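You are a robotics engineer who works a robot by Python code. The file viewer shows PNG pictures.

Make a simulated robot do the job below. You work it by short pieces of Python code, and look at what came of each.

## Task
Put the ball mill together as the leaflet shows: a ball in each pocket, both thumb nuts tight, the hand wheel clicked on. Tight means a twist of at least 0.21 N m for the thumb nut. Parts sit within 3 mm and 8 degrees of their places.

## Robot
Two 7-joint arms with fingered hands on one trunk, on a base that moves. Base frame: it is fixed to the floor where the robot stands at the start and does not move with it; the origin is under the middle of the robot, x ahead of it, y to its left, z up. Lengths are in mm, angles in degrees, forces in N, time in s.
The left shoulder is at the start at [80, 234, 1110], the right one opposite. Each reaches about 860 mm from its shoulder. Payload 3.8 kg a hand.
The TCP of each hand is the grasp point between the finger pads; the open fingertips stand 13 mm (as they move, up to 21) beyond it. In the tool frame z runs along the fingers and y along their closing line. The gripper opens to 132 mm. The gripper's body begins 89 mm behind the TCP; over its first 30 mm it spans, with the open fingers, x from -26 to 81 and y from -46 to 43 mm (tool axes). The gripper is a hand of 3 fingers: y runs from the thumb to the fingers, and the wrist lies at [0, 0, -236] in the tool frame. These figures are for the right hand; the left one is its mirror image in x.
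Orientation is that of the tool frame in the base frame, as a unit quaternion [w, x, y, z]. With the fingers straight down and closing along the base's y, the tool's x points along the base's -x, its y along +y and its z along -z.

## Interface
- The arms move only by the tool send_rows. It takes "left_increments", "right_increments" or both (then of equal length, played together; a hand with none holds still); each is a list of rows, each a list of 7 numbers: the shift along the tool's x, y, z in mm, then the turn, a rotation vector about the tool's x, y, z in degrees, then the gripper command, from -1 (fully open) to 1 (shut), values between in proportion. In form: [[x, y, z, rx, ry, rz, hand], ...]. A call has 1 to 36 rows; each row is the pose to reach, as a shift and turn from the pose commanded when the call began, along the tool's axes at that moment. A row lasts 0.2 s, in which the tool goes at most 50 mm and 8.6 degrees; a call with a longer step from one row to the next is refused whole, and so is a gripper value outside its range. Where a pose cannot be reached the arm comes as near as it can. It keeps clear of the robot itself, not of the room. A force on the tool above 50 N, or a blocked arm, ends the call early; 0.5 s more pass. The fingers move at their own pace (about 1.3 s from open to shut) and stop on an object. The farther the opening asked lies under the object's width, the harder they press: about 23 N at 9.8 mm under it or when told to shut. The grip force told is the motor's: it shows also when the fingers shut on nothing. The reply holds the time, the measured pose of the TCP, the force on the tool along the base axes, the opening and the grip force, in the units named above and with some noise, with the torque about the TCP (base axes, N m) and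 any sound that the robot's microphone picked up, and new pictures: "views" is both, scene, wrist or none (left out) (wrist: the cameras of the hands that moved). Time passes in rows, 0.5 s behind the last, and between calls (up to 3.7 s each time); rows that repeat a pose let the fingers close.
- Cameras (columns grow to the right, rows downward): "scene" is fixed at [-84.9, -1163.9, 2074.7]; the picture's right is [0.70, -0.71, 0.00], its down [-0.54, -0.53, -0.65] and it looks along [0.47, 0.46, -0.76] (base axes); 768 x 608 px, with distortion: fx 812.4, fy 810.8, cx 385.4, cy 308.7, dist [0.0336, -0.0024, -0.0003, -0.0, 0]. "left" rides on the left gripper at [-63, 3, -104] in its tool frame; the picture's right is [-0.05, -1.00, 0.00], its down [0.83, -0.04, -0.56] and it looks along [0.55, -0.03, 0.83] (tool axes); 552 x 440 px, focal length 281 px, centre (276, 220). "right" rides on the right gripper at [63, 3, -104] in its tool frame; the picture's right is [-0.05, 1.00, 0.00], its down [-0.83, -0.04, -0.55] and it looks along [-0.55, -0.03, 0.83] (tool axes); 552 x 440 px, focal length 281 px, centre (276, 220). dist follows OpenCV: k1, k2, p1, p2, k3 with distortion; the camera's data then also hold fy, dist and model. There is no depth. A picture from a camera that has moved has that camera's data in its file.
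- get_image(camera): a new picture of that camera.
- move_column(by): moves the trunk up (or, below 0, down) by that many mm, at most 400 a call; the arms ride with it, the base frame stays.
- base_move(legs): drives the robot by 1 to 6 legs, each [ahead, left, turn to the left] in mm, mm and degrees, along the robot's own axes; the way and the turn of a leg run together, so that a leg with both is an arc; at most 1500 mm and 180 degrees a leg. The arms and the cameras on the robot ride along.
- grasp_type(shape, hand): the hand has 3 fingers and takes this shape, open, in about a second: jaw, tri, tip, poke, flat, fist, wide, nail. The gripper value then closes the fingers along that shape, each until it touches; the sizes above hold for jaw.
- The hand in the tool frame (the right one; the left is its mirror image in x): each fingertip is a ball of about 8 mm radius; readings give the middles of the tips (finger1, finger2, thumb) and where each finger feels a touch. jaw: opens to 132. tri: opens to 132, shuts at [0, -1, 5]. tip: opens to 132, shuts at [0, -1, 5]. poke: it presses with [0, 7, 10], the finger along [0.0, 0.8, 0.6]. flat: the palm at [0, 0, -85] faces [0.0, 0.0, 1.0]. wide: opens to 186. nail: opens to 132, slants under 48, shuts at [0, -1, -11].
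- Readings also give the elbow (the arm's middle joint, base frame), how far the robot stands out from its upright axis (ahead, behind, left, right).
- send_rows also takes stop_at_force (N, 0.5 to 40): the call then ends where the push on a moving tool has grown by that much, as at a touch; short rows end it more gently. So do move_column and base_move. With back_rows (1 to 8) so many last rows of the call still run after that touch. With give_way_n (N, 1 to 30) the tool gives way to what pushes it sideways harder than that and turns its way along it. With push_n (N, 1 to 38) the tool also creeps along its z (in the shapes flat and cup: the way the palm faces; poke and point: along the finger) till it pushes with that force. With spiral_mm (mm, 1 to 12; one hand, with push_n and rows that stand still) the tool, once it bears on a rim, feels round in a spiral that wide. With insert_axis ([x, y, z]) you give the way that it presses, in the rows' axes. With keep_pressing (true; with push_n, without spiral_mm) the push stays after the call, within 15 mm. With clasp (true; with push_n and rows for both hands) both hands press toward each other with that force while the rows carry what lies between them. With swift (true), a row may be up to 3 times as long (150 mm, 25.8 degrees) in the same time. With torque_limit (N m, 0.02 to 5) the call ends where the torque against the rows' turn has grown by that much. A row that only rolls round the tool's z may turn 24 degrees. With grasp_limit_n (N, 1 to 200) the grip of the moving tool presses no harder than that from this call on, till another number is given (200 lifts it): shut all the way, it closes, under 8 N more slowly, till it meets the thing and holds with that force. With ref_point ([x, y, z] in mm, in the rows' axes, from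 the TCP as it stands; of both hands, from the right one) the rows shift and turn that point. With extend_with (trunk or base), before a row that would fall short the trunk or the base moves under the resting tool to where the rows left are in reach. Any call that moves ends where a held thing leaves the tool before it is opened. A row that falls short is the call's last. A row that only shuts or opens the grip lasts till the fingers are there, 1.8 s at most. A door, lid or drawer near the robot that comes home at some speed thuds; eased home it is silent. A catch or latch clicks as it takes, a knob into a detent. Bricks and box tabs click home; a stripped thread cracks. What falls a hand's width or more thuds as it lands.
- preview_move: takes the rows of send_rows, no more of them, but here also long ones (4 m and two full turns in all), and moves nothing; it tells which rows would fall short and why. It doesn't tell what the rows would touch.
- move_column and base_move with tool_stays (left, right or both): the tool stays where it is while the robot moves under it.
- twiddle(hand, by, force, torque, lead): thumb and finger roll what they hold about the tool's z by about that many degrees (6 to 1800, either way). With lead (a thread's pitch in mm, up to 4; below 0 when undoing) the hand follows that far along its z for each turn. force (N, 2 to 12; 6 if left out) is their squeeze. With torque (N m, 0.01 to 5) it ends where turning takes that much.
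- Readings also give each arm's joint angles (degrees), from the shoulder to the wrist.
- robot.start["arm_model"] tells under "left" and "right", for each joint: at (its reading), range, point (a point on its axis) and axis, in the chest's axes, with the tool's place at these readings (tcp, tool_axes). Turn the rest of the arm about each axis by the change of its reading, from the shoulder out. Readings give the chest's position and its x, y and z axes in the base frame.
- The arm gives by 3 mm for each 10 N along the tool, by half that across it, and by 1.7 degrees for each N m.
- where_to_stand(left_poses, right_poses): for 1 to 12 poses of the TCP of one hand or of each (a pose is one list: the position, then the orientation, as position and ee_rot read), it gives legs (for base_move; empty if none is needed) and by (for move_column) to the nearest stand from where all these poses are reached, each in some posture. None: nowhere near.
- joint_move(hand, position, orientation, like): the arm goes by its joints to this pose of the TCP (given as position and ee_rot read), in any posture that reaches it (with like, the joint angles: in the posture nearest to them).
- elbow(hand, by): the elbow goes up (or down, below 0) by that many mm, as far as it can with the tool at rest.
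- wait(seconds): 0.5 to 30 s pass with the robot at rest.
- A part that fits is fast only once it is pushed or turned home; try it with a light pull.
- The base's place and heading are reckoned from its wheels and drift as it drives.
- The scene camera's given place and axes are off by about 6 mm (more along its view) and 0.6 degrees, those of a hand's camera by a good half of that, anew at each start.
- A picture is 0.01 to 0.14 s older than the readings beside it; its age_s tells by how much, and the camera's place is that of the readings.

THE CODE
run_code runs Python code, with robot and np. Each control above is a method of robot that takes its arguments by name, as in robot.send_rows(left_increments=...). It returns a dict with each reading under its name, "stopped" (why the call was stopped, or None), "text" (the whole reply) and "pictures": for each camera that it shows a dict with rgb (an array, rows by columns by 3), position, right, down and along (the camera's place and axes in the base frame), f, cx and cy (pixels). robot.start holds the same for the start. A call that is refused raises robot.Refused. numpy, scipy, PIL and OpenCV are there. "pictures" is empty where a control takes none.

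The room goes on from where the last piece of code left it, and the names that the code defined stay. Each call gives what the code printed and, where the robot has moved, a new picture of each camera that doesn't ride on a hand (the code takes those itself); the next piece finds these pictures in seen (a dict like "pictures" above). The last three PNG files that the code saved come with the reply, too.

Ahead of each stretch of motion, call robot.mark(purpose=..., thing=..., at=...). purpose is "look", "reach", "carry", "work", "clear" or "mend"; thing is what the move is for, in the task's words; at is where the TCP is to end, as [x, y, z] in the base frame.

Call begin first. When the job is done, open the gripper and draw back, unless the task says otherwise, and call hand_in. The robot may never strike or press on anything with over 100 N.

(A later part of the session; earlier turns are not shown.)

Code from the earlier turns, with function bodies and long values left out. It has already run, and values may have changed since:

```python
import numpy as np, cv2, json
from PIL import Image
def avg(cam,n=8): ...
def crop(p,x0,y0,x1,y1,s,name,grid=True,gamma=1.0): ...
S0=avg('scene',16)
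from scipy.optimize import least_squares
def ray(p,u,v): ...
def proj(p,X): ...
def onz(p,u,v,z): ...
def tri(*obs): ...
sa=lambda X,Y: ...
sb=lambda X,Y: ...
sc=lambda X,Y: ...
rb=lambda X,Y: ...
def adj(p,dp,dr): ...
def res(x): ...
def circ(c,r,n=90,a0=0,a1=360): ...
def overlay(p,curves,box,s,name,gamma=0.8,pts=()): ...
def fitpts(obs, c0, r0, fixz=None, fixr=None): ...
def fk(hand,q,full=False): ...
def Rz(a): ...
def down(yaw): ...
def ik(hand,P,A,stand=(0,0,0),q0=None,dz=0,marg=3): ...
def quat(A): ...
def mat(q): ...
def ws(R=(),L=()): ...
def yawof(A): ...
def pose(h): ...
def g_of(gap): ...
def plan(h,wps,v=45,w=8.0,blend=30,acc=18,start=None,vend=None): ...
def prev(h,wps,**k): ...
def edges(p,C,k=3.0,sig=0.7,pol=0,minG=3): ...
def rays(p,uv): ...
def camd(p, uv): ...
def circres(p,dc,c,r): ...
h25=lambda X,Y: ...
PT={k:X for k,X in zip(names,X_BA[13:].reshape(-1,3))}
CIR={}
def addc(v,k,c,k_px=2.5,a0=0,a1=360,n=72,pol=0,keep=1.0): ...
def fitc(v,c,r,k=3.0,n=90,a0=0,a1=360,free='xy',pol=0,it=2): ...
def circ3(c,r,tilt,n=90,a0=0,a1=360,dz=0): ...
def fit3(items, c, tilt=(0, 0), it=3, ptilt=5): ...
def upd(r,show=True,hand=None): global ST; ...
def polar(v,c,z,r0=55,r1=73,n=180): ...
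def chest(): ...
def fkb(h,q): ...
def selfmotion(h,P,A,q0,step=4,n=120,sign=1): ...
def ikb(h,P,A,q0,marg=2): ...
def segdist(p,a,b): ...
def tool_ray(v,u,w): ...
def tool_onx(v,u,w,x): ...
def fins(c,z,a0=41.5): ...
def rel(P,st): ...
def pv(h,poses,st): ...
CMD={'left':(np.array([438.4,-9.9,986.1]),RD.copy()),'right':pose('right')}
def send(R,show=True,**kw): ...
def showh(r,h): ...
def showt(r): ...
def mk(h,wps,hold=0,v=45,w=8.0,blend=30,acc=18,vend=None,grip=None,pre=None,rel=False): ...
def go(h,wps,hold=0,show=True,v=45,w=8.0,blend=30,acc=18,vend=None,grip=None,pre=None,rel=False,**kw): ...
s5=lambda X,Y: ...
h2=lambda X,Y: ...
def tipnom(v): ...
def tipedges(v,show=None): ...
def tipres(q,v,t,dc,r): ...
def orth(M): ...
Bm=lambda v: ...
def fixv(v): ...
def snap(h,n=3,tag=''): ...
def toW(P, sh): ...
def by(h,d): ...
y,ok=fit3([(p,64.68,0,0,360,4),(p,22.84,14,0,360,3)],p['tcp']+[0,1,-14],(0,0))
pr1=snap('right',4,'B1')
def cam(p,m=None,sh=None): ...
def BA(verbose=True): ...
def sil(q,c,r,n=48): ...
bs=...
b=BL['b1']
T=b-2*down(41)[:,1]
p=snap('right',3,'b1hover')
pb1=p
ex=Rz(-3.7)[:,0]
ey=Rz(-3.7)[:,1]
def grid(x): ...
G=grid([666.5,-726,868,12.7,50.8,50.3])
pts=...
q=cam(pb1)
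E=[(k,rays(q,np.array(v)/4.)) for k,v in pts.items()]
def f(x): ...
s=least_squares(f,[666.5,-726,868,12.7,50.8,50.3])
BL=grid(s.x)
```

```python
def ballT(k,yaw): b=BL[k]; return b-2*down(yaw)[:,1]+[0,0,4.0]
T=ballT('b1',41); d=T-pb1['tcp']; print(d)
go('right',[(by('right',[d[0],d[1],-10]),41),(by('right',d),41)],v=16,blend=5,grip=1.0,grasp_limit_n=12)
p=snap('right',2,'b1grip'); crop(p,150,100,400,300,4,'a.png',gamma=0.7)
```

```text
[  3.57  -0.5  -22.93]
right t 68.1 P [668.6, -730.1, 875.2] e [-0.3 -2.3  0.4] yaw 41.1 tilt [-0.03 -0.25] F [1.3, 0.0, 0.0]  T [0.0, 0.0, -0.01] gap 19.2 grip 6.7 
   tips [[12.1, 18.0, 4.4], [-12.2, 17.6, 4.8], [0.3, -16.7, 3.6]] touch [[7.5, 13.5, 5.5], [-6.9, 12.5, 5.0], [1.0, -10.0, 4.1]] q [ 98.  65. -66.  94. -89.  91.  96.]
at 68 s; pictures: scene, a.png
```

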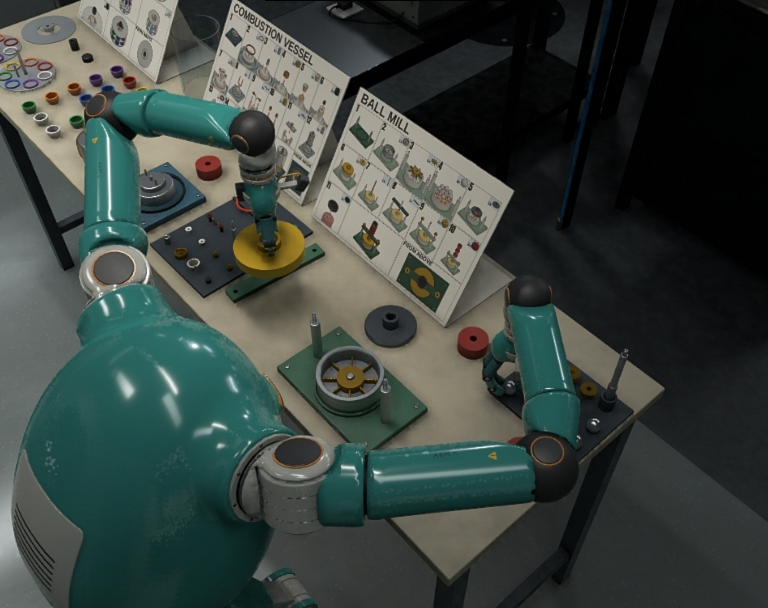

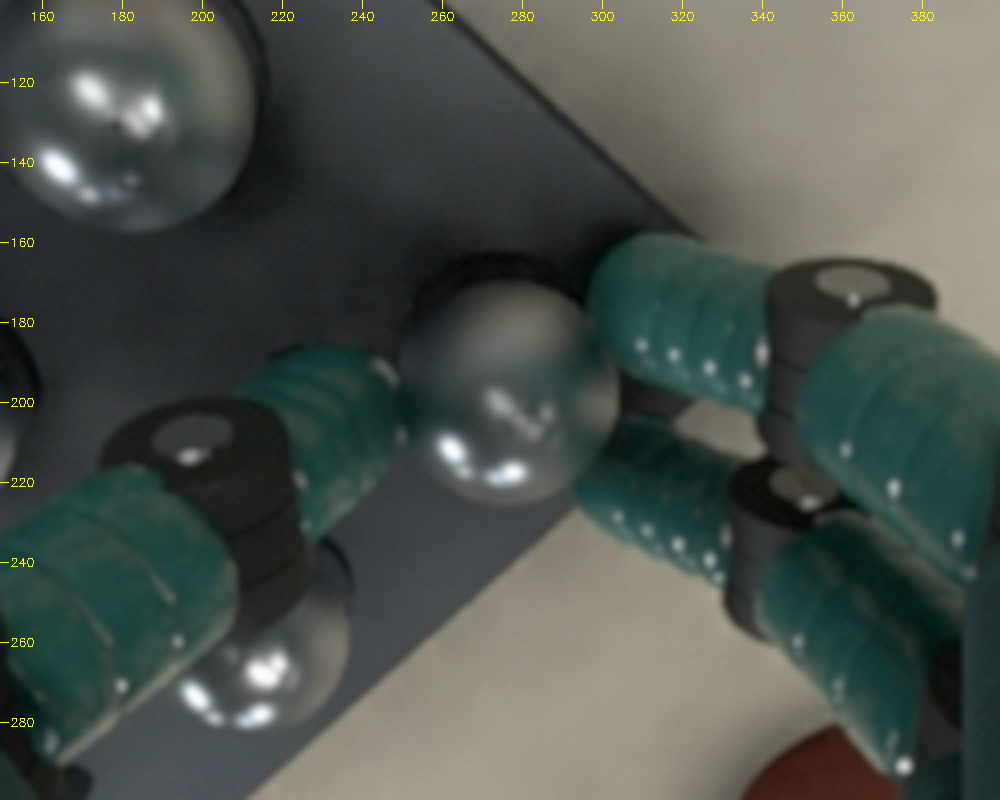

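```python
BC=CIR['bowl2'][:2].copy()
def pockT(ang,yaw,z=923,R=38.3): 
    return np.r_[BC+R*np.array([np.cos(np.radians(ang)),np.sin(np.radians(ang))]),z]-2.7*down(yaw)[:,1]
T=pockT(21,64)
robot.mark(purpose='carry',thing='ball',at=list(T))
go('right',[(by('right',[0,0,60]),None),([565,-560,955],60),(T+[0,0,25],64),(T,64)],v=42,acc=12,vend=8,blend=35,hold=1)
p=snap('right',3,'b1over'); S12=avg('scene',4); print(p['tcp'],T,fitc(p,CIR['bowl2'][:3],60.2,4))
ball=p['tcp']+p['A']@[0,2.7,4.7]
overlay(cam(p),[circ(CIR['bowl2'],60.2),sil(cam(p),ball,12.7),fins(BC,889,43.5),circ([*ball[:2],891.7],12.7)],(0,0,552,440),2.5,'a.png',gamma=0.7)
```

```text
right t 71.1 P [508.5, -504.7, 923.7] e [0.2 0.8 0.7] yaw 63.6 tilt [-0.23 -0.28] F [-0.5, -0.8, 1.7]  T [0.0, -0.02, -0.02] gap 18.2 grip 12.1 
   tips [[11.8, 17.8, 5.1], [-11.8, 15.7, 4.6], [0.1, -15.8, 3.7]] touch [[8.3, 13.6, 4.4], [-7.3, 11.9, 5.0], [0.1, -10.9, 5.8]] q [111.  42. -67. 118. -84.  95. 123.]
[ 508.64 -505.53  923.91] [ 508.28 -505.49  923.  ] (array([ 471.09, -520.82,  908.29]), 60.2, 37)
at 71 s; pictures: scene, a.png
```

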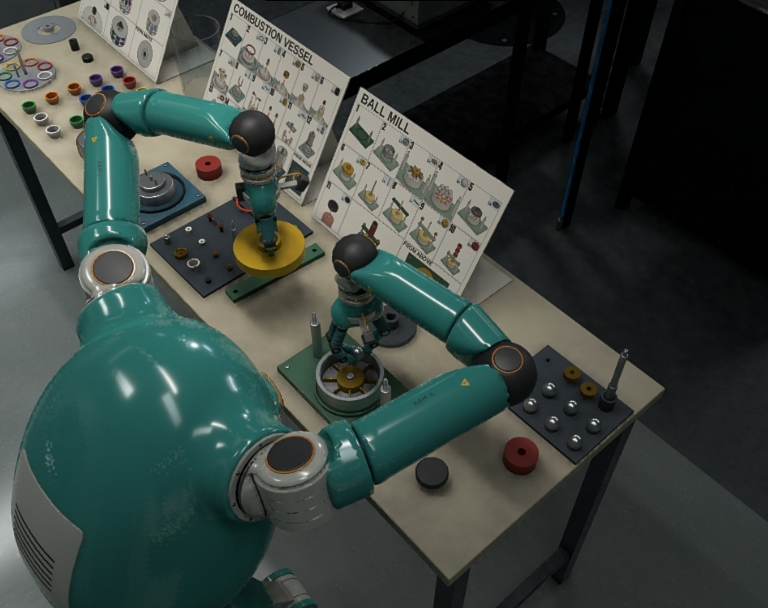

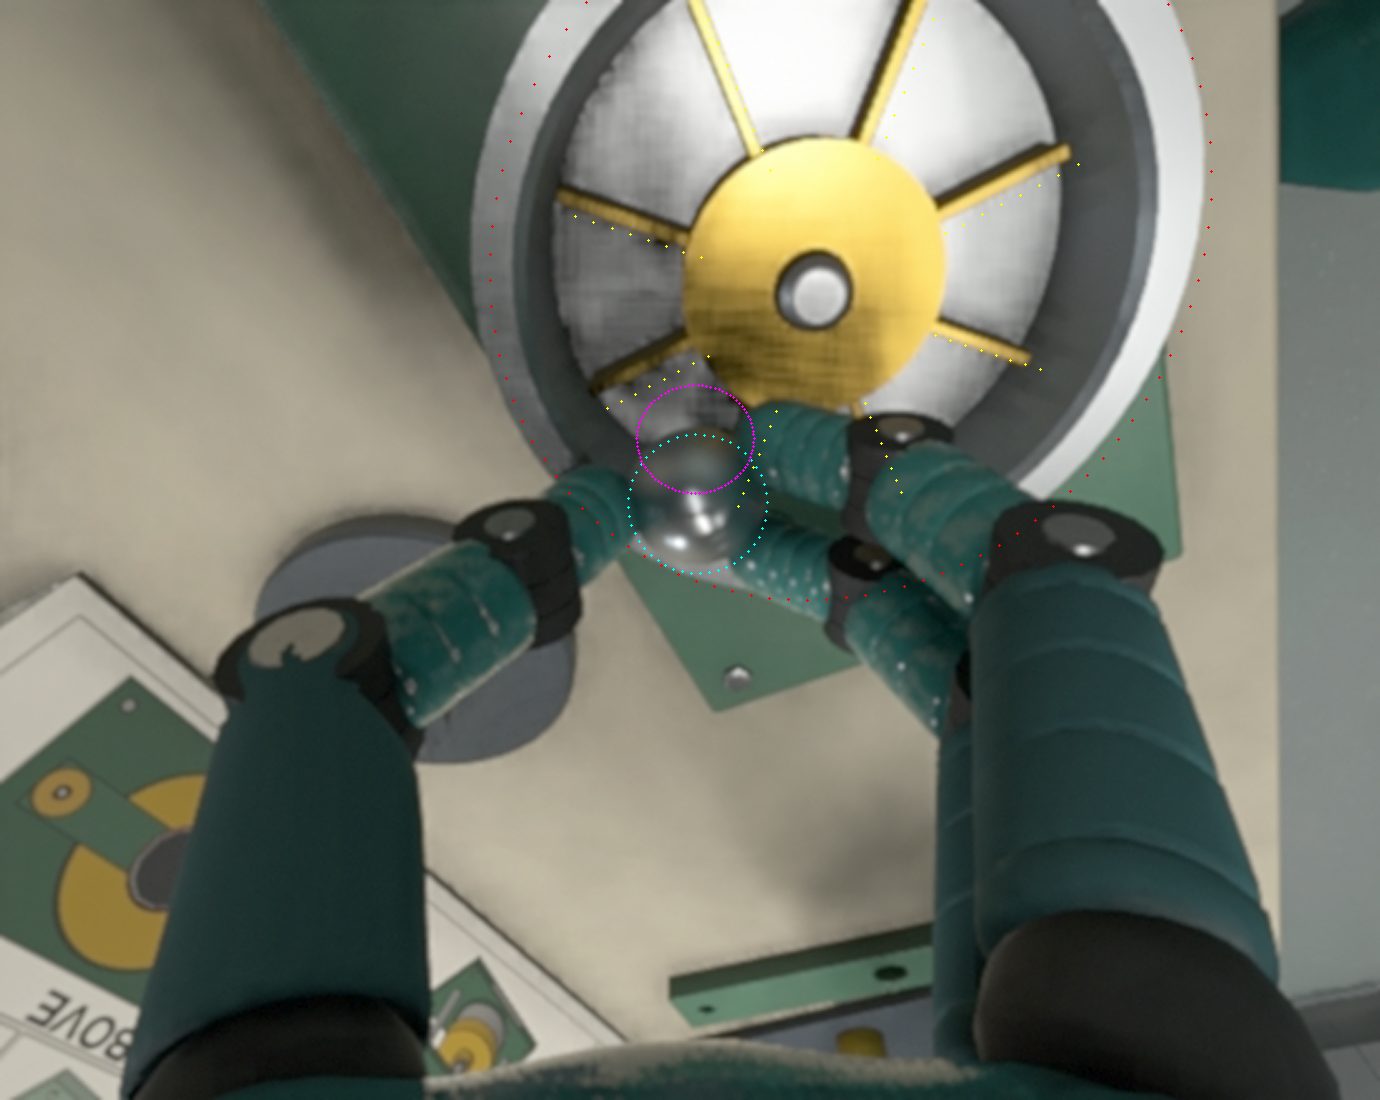

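```python
pk1=p
rim=fitc(p,[471,-521,908.3],60.2,4,free='xyz'); hub=fitc(p,[471.5,-521,894.5],24.6,5,free='xyz'); print(rim,hub)
BC=0.5*(rim[0][:2]+hub[0][:2]); ZR=rim[0][2]
def finang(v,c,z):
    a=polar(v,c,z,30,46,720); yl=(a[...,0]-a[...,2]).clip(0).mean(0); th=np.arange(720)/2
    s=np.sum(yl*np.exp(8j*np.radians(th))); return np.degrees(np.angle(s))/8%45
print('fins',finang(p,hub[0],hub[0][2]-6))
T=pockT(21,64,ZR+13.7); d=T-p['tcp']; print(d)
go('right',[(by('right',d),64)],v=8,grip=g_of(33),hold=0)
p=snap('right',3,'b1rel'); S12=avg('scene',4)
overlay(cam(p),[circ([*BC,ZR],60.2),fins(BC,889,43.5)],(100,0,500,300),3,'a.png',gamma=0.7); crop(S12,300,325,400,425,8,'b.png',gamma=0.7)
```

```text
(array([ 471.05, -521.53,  908.85]), 60.2, 50) (array([ 471.43, -522.  ,  895.06]), 24.6, 69)
fins 42.84704055662078
[ 0.78 -3.69 -1.35]
right t 72.8 P [509.8, -508.9, 921.4] e [ 0.7  0.3 -0.2] yaw 63.6 tilt [-0.23 -0.28] F [-0.1, 0.6, -0.4]  T [0.03, 0.01, -0.04] gap 33.6 grip 0.1 
   tips [[12.0, 23.5, 4.9], [-12.1, 23.2, 5.1], [0.0, -25.6, 4.1]] touch None q [111.  43. -67. 118. -84.  95. 122.]
at 73 s; pictures: scene, a.png, b.png
```

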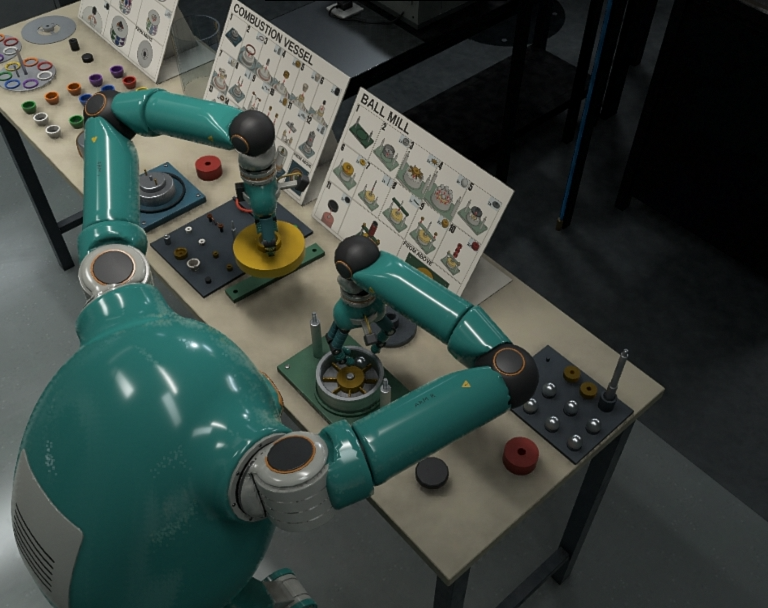

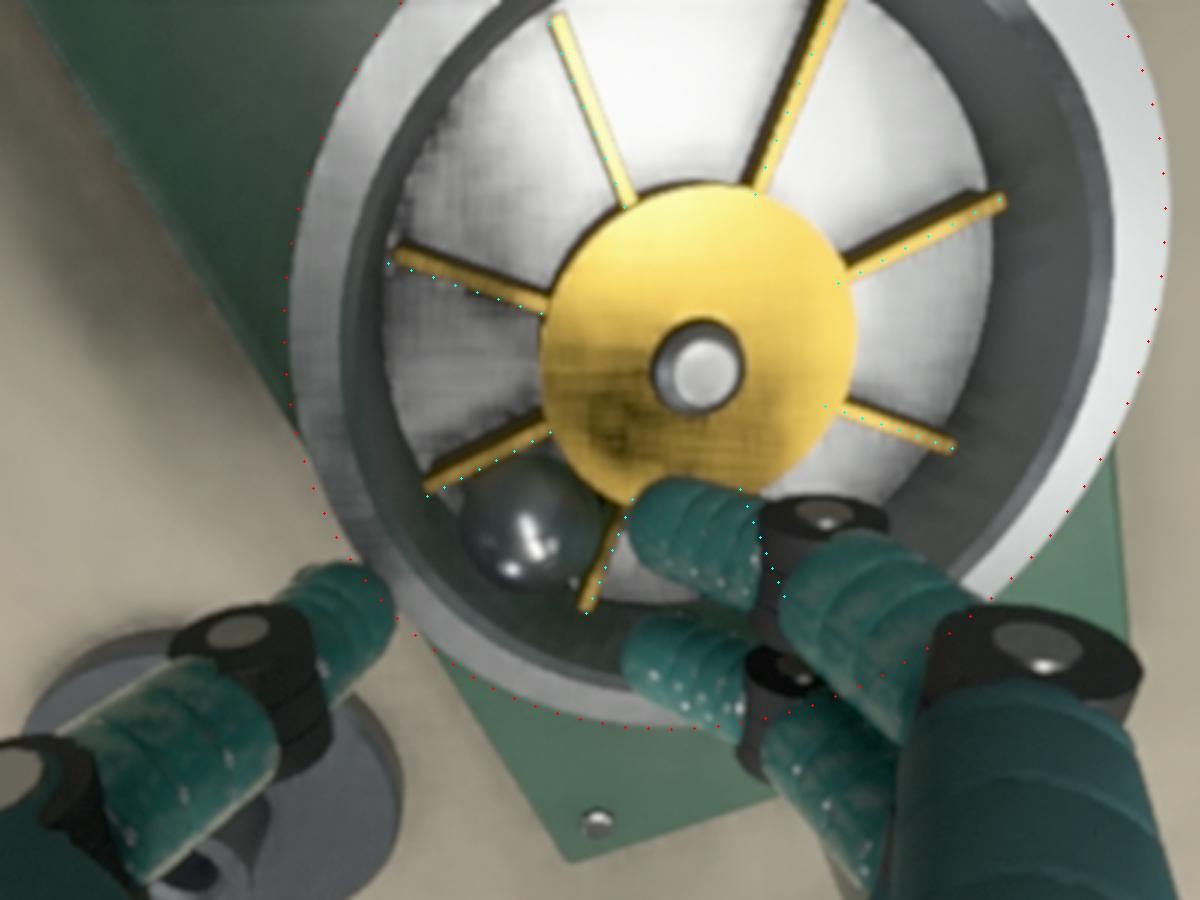

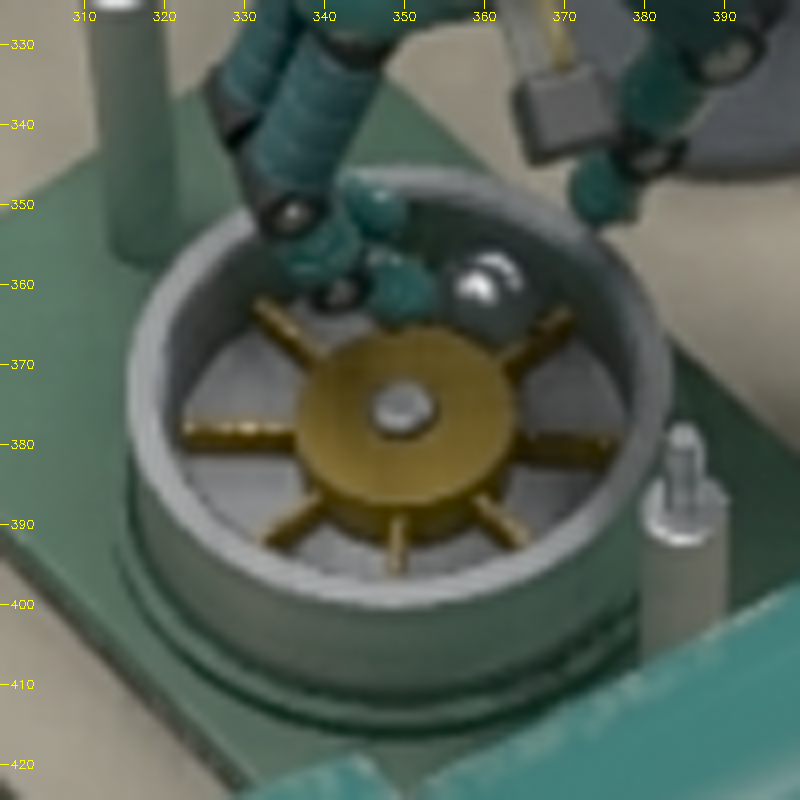

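```python
def fetch(k,yaw):
    T=ballT(k,yaw)
    robot.mark(purpose='reach',thing='ball',at=[float(a) for a in T])
    r=go('right',[(by('right',[0,0,30]),None,g_of(36)),([570,-565,955],58,g_of(40)),(T+[0,0,55],yaw,g_of(40)),(T,yaw,g_of(40))],v=45,acc=16,vend=9,blend=35,grip=1.0,show=False)
    t=r.get('right_touch'); print(k,'gap',r['right_finger_gap'],'grip',r['right_grasp_force'],'F',r['right_wrist_force'],'e',(np.array(r['right_position'])-T).round(1),t); showt(r)
    return (not r['stopped']) and t is not None and all(x is not None for x in t) and 15<r['right_finger_gap']<23
def drop(ang,yaw=64):
    T=pockT(ang,yaw,ZR+14.2)
    robot.mark(purpose='carry',thing='ball',at=[float(a) for a in T])
    r=go('right',[(by('right',[0,0,60]),None),([570,-565,955],58),(T+[0,0,28],yaw),(T,yaw)],v=42,acc=12,vend=8,blend=35,hold=1,grip=g_of(33),show=False)
    print('  pocket',ang,'F',r['right_wrist_force'],'e',(np.array(r['right_position'])-T).round(1)); showt(r)
    return not r['stopped']
tiles=[]
for k,yaw,ang in (('b5',41,66),('b2',41,111),('b6',41,156)):
    if not fetch(k,yaw): print('grip not good'); break
    if not drop(ang): break
    p=snap('right',2,k+'rel'); tiles.append(p['rgb'])
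    print('  fins',finang(avg('scene',2),CIR['bowl2'],889))
if tiles: Image.fromarray((255*(np.hstack(tiles)/255.)**0.7).astype(np.uint8)).save('a.png')
crop(avg('scene',4),300,325,400,425,8,'b.png',gamma=0.7)
```

```text
b5 gap 18.2 grip 7.4 F [1.2, -0.8, 0.4] e [-0.8 -0.8  0.8] [[8.7, 10.5, 4.6], [-7.0, 8.8, 5.1], [0.0, -14.2, 4.0]]
  pocket 66 F [0.1, 0.6, 0.3] e [0.2 0.5 0.6]
  fins 44.53957903868954
b2 gap 18.5 grip 8.6 F [-0.5, 0.9, -0.4] e [-1.9 -0.3  1.6] [[7.1, 10.6, 4.8], [-6.4, 10.0, 4.4], [0.8, -11.7, 4.6]]
  pocket 111 F [-0.5, -0.5, 0.7] e [-0.1 -0.2  0. ]
  fins 43.77370680577045
b6 gap 17.2 grip 8.8 F [0.4, -0.6, 0.5] e [ 1.1 -0.1  2.7] [[8.5, 12.5, 4.9], [-6.8, 11.7, 5.2], [-0.9, -9.5, 5.5]]
  pocket 156 F [0.4, -0.8, 1.8] e [-0.3  0.2  1.2]
  fins 43.0290938021751
at 101 s; pictures: scene, a.png, b.png
```

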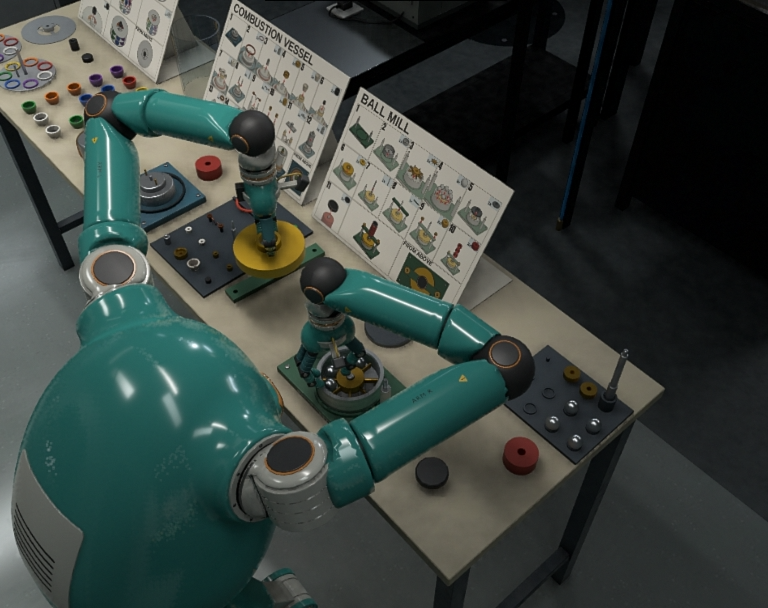

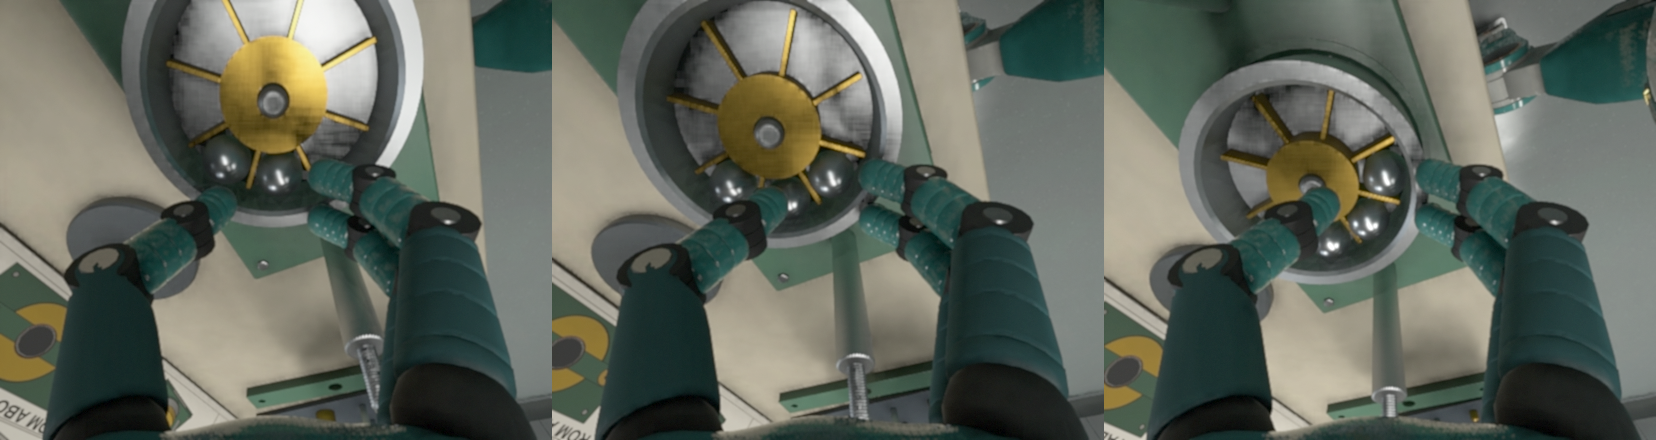

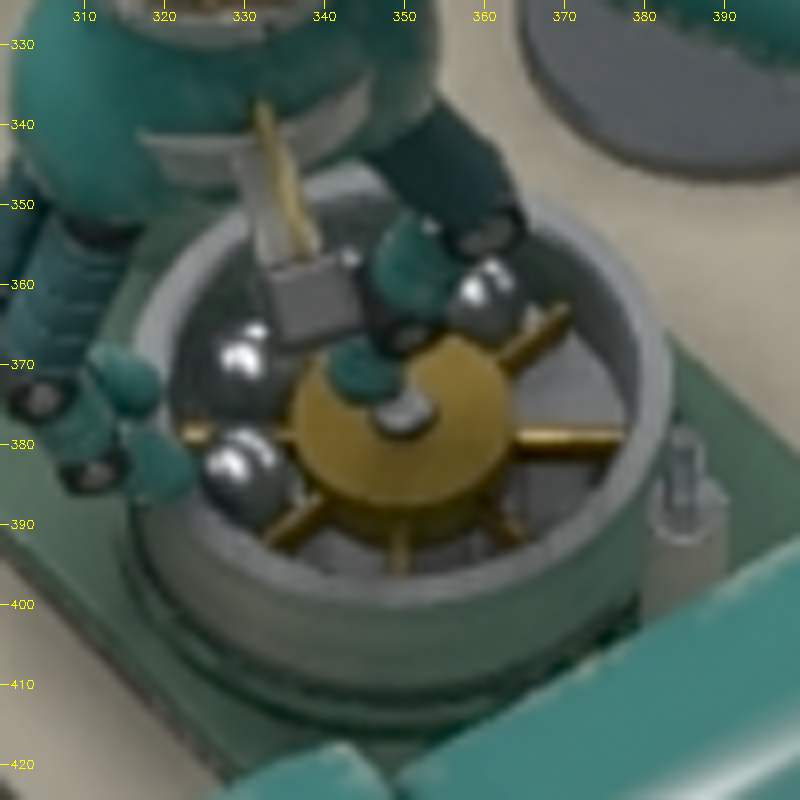

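```python
def starnow(p):
    hub=fitc(p,[*BC,ZR-14],24.6,4); fa=finang(p,hub[0],ZR-19.5); fa=(fa-43.5+22.5)%45-22.5
    return hub[0],fa
hub,fa=starnow(p); print(hub,fa,fitc(p,[*BC,ZR],60.2,4,free='xyz'))
tiles=[]
for k,yaw,ang in (('b3',41,201),('b7',19,246),('b4',41,291),('b8',19,336)):
    if abs(fa)>8: print('star turned',fa); break
    if not fetch(k,yaw): print('grip not good'); break
    if not drop(ang+fa): break
    p=snap('right',2,k+'rel'); tiles.append(p['rgb']); hub,fa=starnow(p); print('  ',hub,fa)
while len(tiles)<4: tiles.append(p['rgb'])
Image.fromarray((255*(np.vstack([np.hstack(tiles[:2]),np.hstack(tiles[2:])])/255.)**0.7).astype(np.uint8)).save('a.png')
crop(avg('scene',4),300,325,400,425,8,'b.png',gamma=0.7)
```

```text
[ 469.35 -522.38  894.85] 0.17261974352749831 (array([ 469.36, -521.81,  907.81]), 60.2, 70)
b3 gap 17.8 grip 11.8 F [-1.0, 0.1, 0.5] e [-0.  -1.8  0. ] [[8.2, 12.1, 5.2], [-8.4, 12.5, 5.0], [0.1, -10.5, 4.0]]
  pocket 201.1726197435275 F [0.2, 0.7, -0.1] e [-0.6  0.6  0.1]
   [ 469.88 -522.1   894.85] 0.0006678919553166907
b7 gap 15.9 grip 8.6 F [-0.1, 0.9, -0.1] e [-0.9 -1.3  2.4] [[8.2, 11.5, 4.9], [-8.1, 12.3, 6.1], [-0.3, -11.4, 5.6]]
  pocket 246.00066789195532 F [-0.1, 1.0, -0.7] e [-0.6 -1.2  1.1]
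   [ 471.03 -521.26  894.85] -0.36071494552268746
b4 gap 18.2 grip 8.1 F [0.4, -2.0, 0.1] e [-1.   0.4  0.8] [[8.4, 10.9, 5.1], [-8.5, 11.3, 4.6], [-0.6, -11.7, 3.4]]
  pocket 290.63928505447734 F [1.4, 0.6, 0.2] e [ 0.1  0.7 -1.2]
   [ 470.01 -521.67  894.85] -0.007975534170491017
b8 gap 15.7 grip 12.2 F [-0.6, -0.6, -0.3] e [-1.3 -1.   2.4] [[7.8, 10.7, 4.4], [-8.5, 11.8, 4.8], [0.1, -10.8, 5.2]]
  pocket 335.9920244658295 F [0.5, 1.0, -0.3] e [-0.5  0.4  0.6]
   [ 469.92 -521.51  894.85] 1.2014569443833096
at 139 s; pictures: scene, a.png, b.png
```

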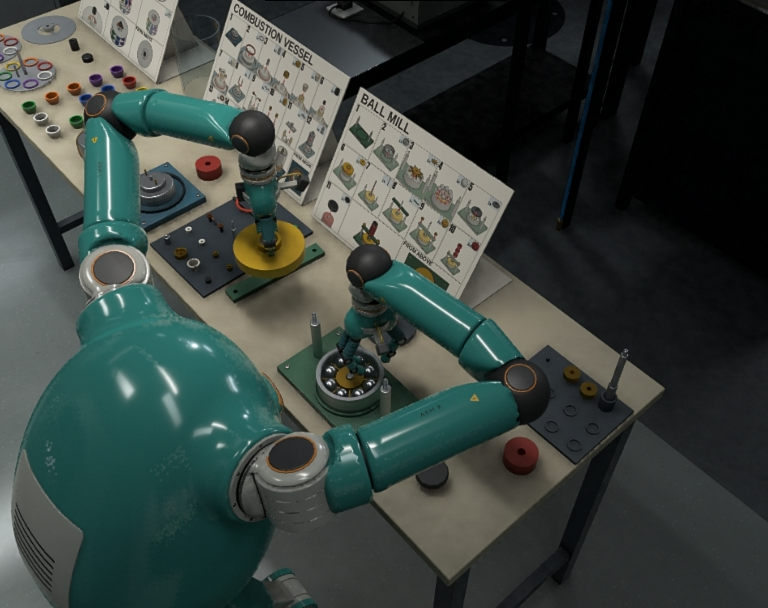

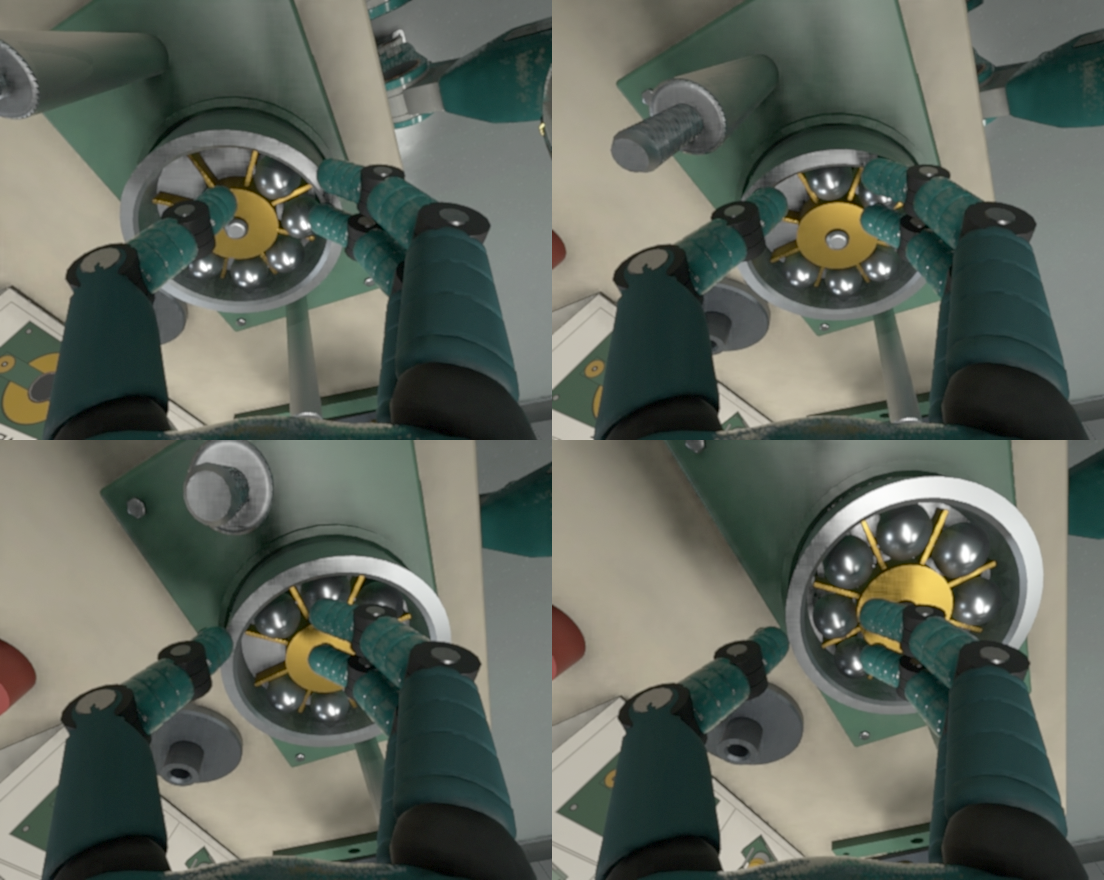

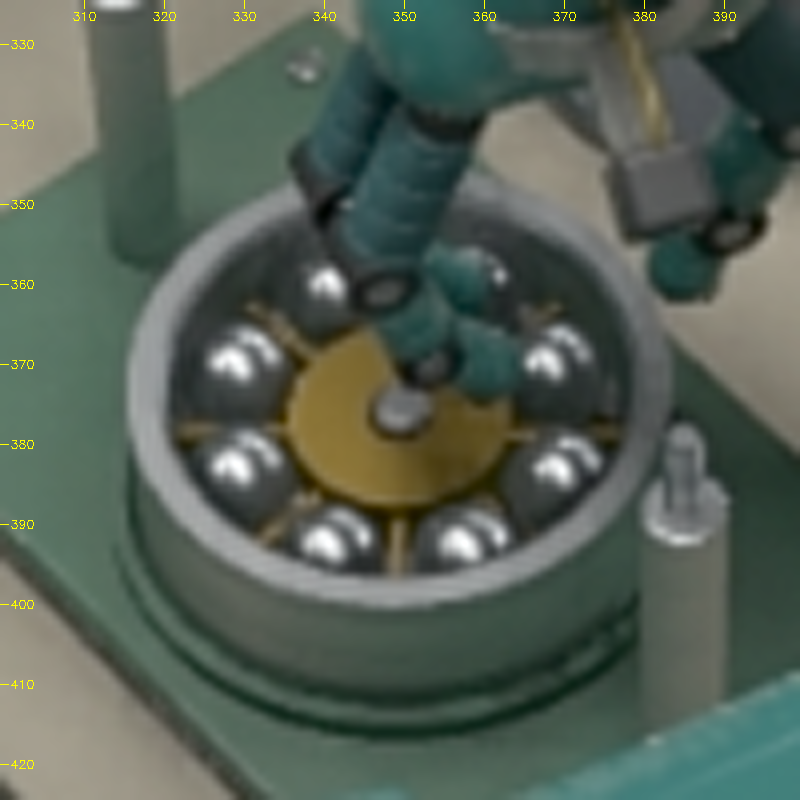

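```python
c=np.array([628.,-466.5,883.0])
robot.mark(purpose='reach',thing='disc',at=[c[0],c[1],876])
go('right',[(by('right',[0,0,28]),None,g_of(38)),([c[0]-10,c[1]-8,950],64,g_of(46)),([c[0],c[1],910],64,g_of(46))],blend=30,hold=1,grasp_limit_n=200)
pd1=p=snap('right',4,'dischover'); dd=fitc(p,[c[0],c[1],859.5],50.7,5,free='xyz'); hh=fitc(p,[*dd[0][:2],dd[0][2]+24],15.2,3,free='xyzr'); print(p['tcp'],dd,hh)
overlay(cam(p),[circ(dd[0],50.7),circ(hh[0],hh[1])],(150,50,400,280),5,'a.png',gamma=0.55)
```

```text
right t 141.0 P [629.9, -466.3, 909.5] e [ 1.9  0.2 -0.5] yaw 63.6 tilt [-0.01 -0.41] F [0.3, 0.0, -0.5]  T [0.04, 0.04, -0.04] gap 45.3 grip 0.1 
   tips [[12.5, 30.8, 5.6], [-12.0, 31.3, 4.7], [0.2, -32.5, 5.4]] touch None q [113.  32. -70.  86. -88.  95. 102.]
[ 627.69 -465.53  909.92] (array([ 628.48, -465.94,  856.61]), 50.7, 59) (array([ 628.21, -466.27,  881.18]), 16.55, 49)
at 141 s; pictures: scene, a.png
```

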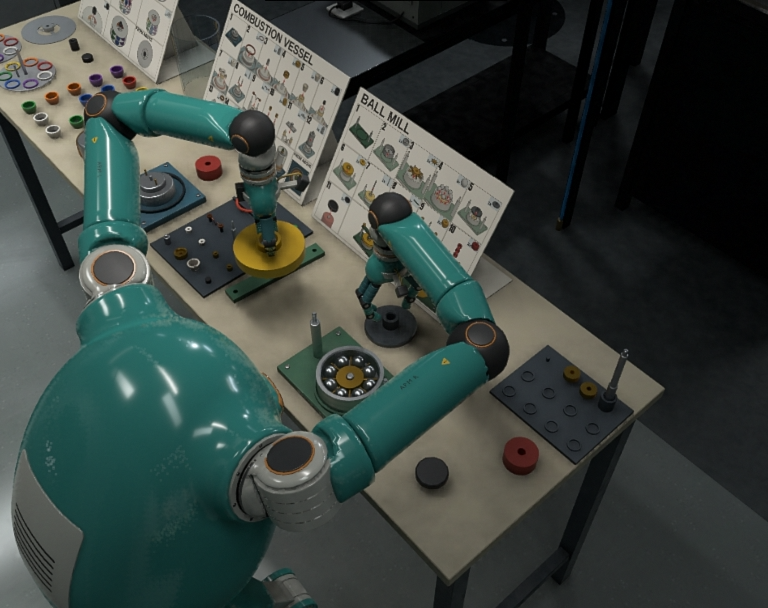

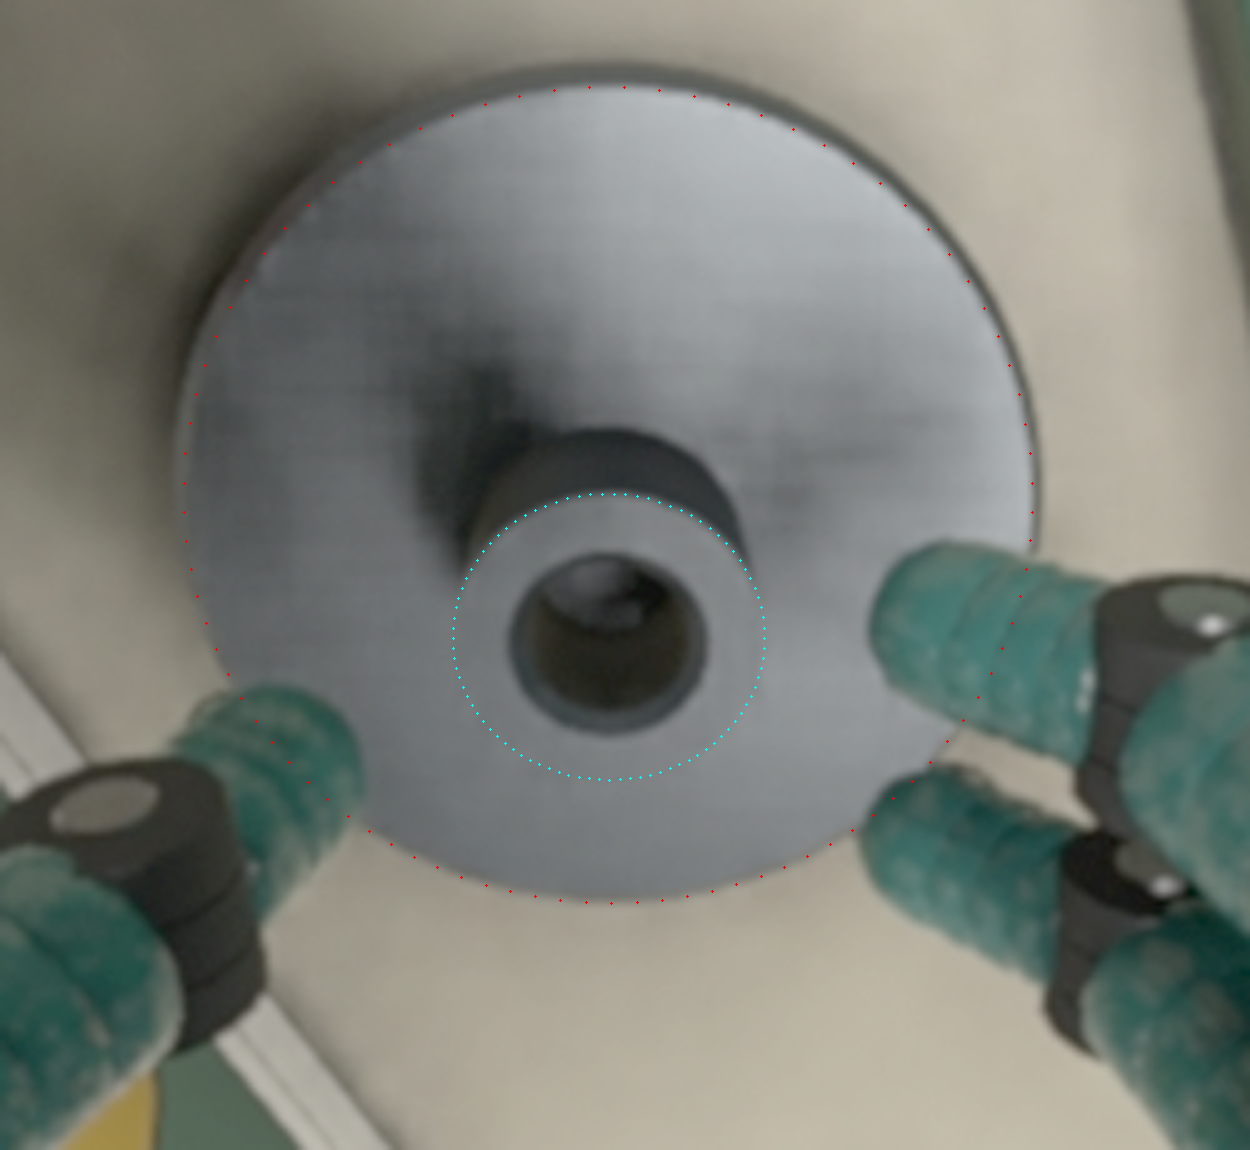

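```python
T=np.array([628.35,-466.1,877])-1.7*down(64)[:,1]; d=T-p['tcp']
r=go('right',[(by('right',[d[0],d[1],-12]),64),(by('right',d),64)],v=18,blend=5,grip=1.0)
assert all(x is not None for x in r['right_touch'])
BC=np.array([470.2,-521.7]); T=np.r_[BC,944]-1.7*down(64)[:,1]
robot.mark(purpose='carry',thing='disc',at=[T[0],T[1],931])
go('right',[(by('right',[0,0,80]),64),(T+[0,0,18],64),(T,64)],v=32,acc=8,vend=7,blend=35,hold=1)
p=snap('right',4,'discover'); S13=avg('scene',4)
y,ok=fit3([(p,50.0,0,0,360,5)],p['tcp']+1.7*down(64)[:,1]-[0,0,18],(0,0)); print(p['tcp'],y,ok)
rim=fitc(p,[*BC,ZR],60.2,4); print(rim)
overlay(cam(p),[circ3(y[:3],50,y[3:]),circ3(y[:3],16.4,y[3:],dz=23),circ(rim[0],60.2)],(100,0,450,300),4,'a.png',gamma=0.6)
```

```text
right t 142.7 P [632.0, -468.3, 877.1] e [ 1.8 -0.5  0. ] yaw 63.6 tilt [-0.01 -0.41] F [0.7, -0.5, 0.3]  T [0.0, 0.01, 0.03] gap 32.7 grip 0.1 
   tips [[11.5, 25.2, 4.8], [-11.6, 24.7, 4.8], [-0.9, -24.5, 3.1]] touch None q [110.  31. -72.  86. -91.  92. 101.]
Traceback (most recent call last):
  File "code62", line 3, in <module>
    assert all(x is not None for x in r['right_touch'])
                                      ~^^^^^^^^^^^^^^^
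KeyError: 'right_touch'
at 143 s; pictures: scene
```

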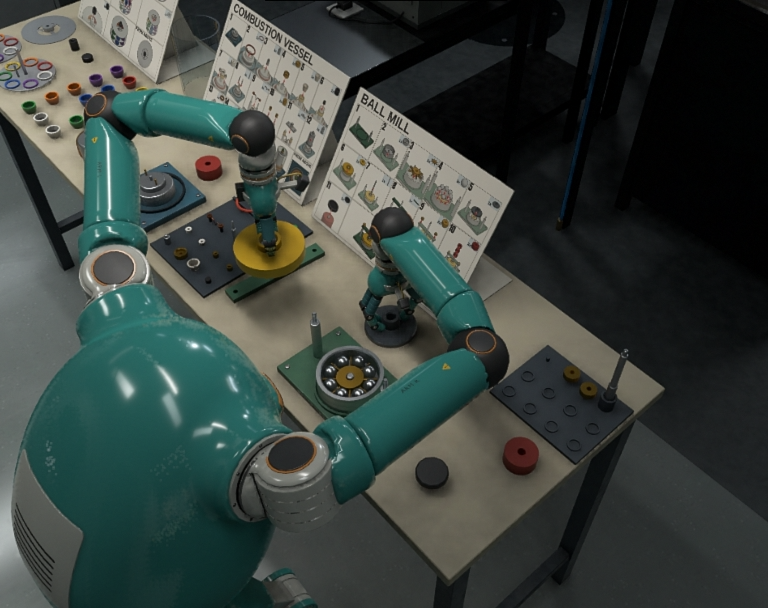

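```python
r=send({'right':[[0,0,0,0,0,0,1.0]]*2})
p=snap('right',2,'discgrip'); crop(p,130,60,430,300,3,'a.png',gamma=0.6)
```

```text
right t 143.8 P [632.3, -468.4, 877.0] e [ 2.1 -0.6 -0.1] yaw 63.6 tilt [-0.01 -0.41] F [0.8, 1.4, -0.5] [0.42, 0.3, 0.38] T [-0.02, 0.01, 0.01] gap 22.3 grip 16.3 
   tips [[11.9, 22.1, 4.9], [-12.6, 18.5, 5.1], [0.4, -17.6, 3.5]] touch [[9.0, 18.6, 4.8], [-8.6, 13.4, 5.4], [0.0, -11.8, 4.2]] q [110.  31. -72.  86. -91.  92. 101.]
at 144 s; pictures: scene, a.png
```

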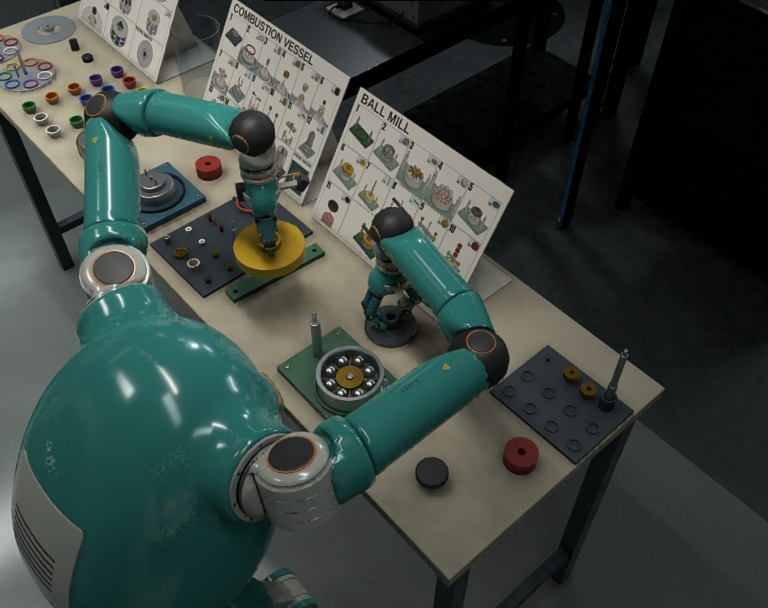

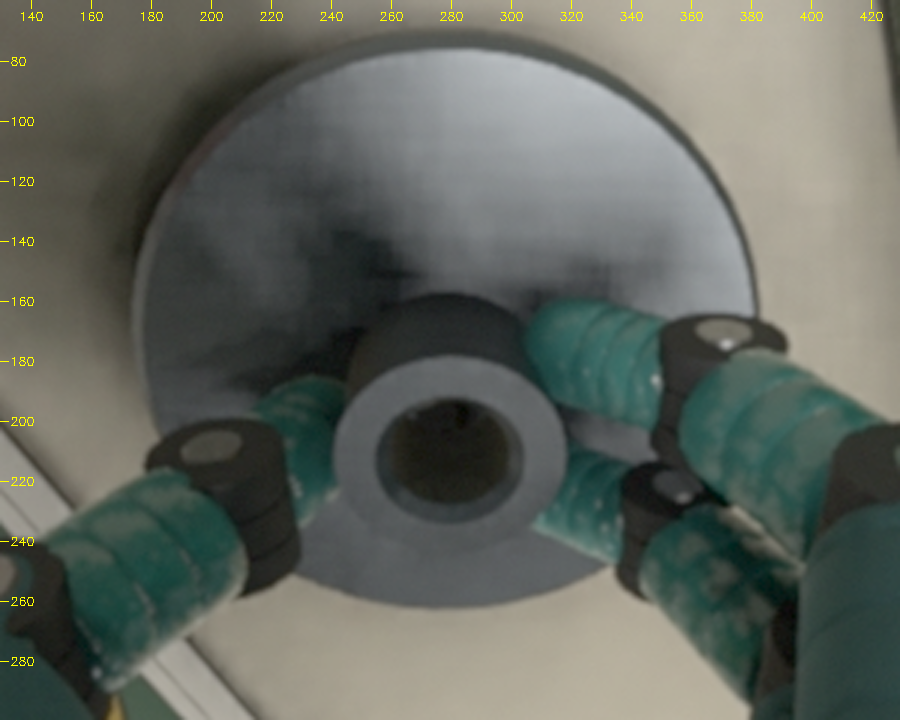

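```python
dd=fitc(p,[628.4,-466,859.5],50.0,5,free='xyz'); print(dd,p['tcp']); off=dd[0]-p['tcp']
BC=np.array([470.2,-521.7]); T=np.r_[BC-off[:2],943]
robot.mark(purpose='carry',thing='disc',at=[T[0],T[1],931])
go('right',[(by('right',[0,0,80]),64),(T+[0,0,18],64),(T,64)],v=32,acc=6,vend=7,blend=35,hold=1,pre=1.0)
p=snap('right',4,'discover'); S13=avg('scene',4)
y,ok=fit3([(p,50.0,0,0,360,5)],p['tcp']+off,(0,0)); print(p['tcp'],y,ok)
rim=fitc(p,[*BC,ZR],60.2,4); print(rim)
overlay(cam(p),[circ3(y[:3],50,y[3:]),circ3(y[:3],16.4,y[3:],dz=23),circ(rim[0],60.2)],(100,0,450,300),4,'a.png',gamma=0.6)
```

```text
(array([ 629.09, -467.76,  857.82]), 50.0, 62) [ 631.85 -468.89  875.91]
right t 146.7 P [473.3, -521.5, 943.5] e [0.3 1.3 0.5] yaw 63.6 tilt [-0.01 -0.41] F [0.2, -0.8, -9.2]  T [0.0, -0.04, 0.0] gap 22.3 grip 22.7 
   tips [[11.9, 22.1, 4.9], [-11.3, 17.7, 5.1], [0.5, -16.5, 3.6]] touch [[9.5, 18.2, 4.6], [-8.6, 13.6, 4.8], [-0.1, -11.0, 4.3]] q [112.  45. -63. 126. -79.  97. 129.]
[ 473.1  -521.85  943.59] [ 470.22 -521.3   927.89   -2.06    0.34] 0.6379310344827587
(array([ 470.74, -521.08,  908.85]), 60.2, 46)
at 147 s; pictures: scene, a.png
```

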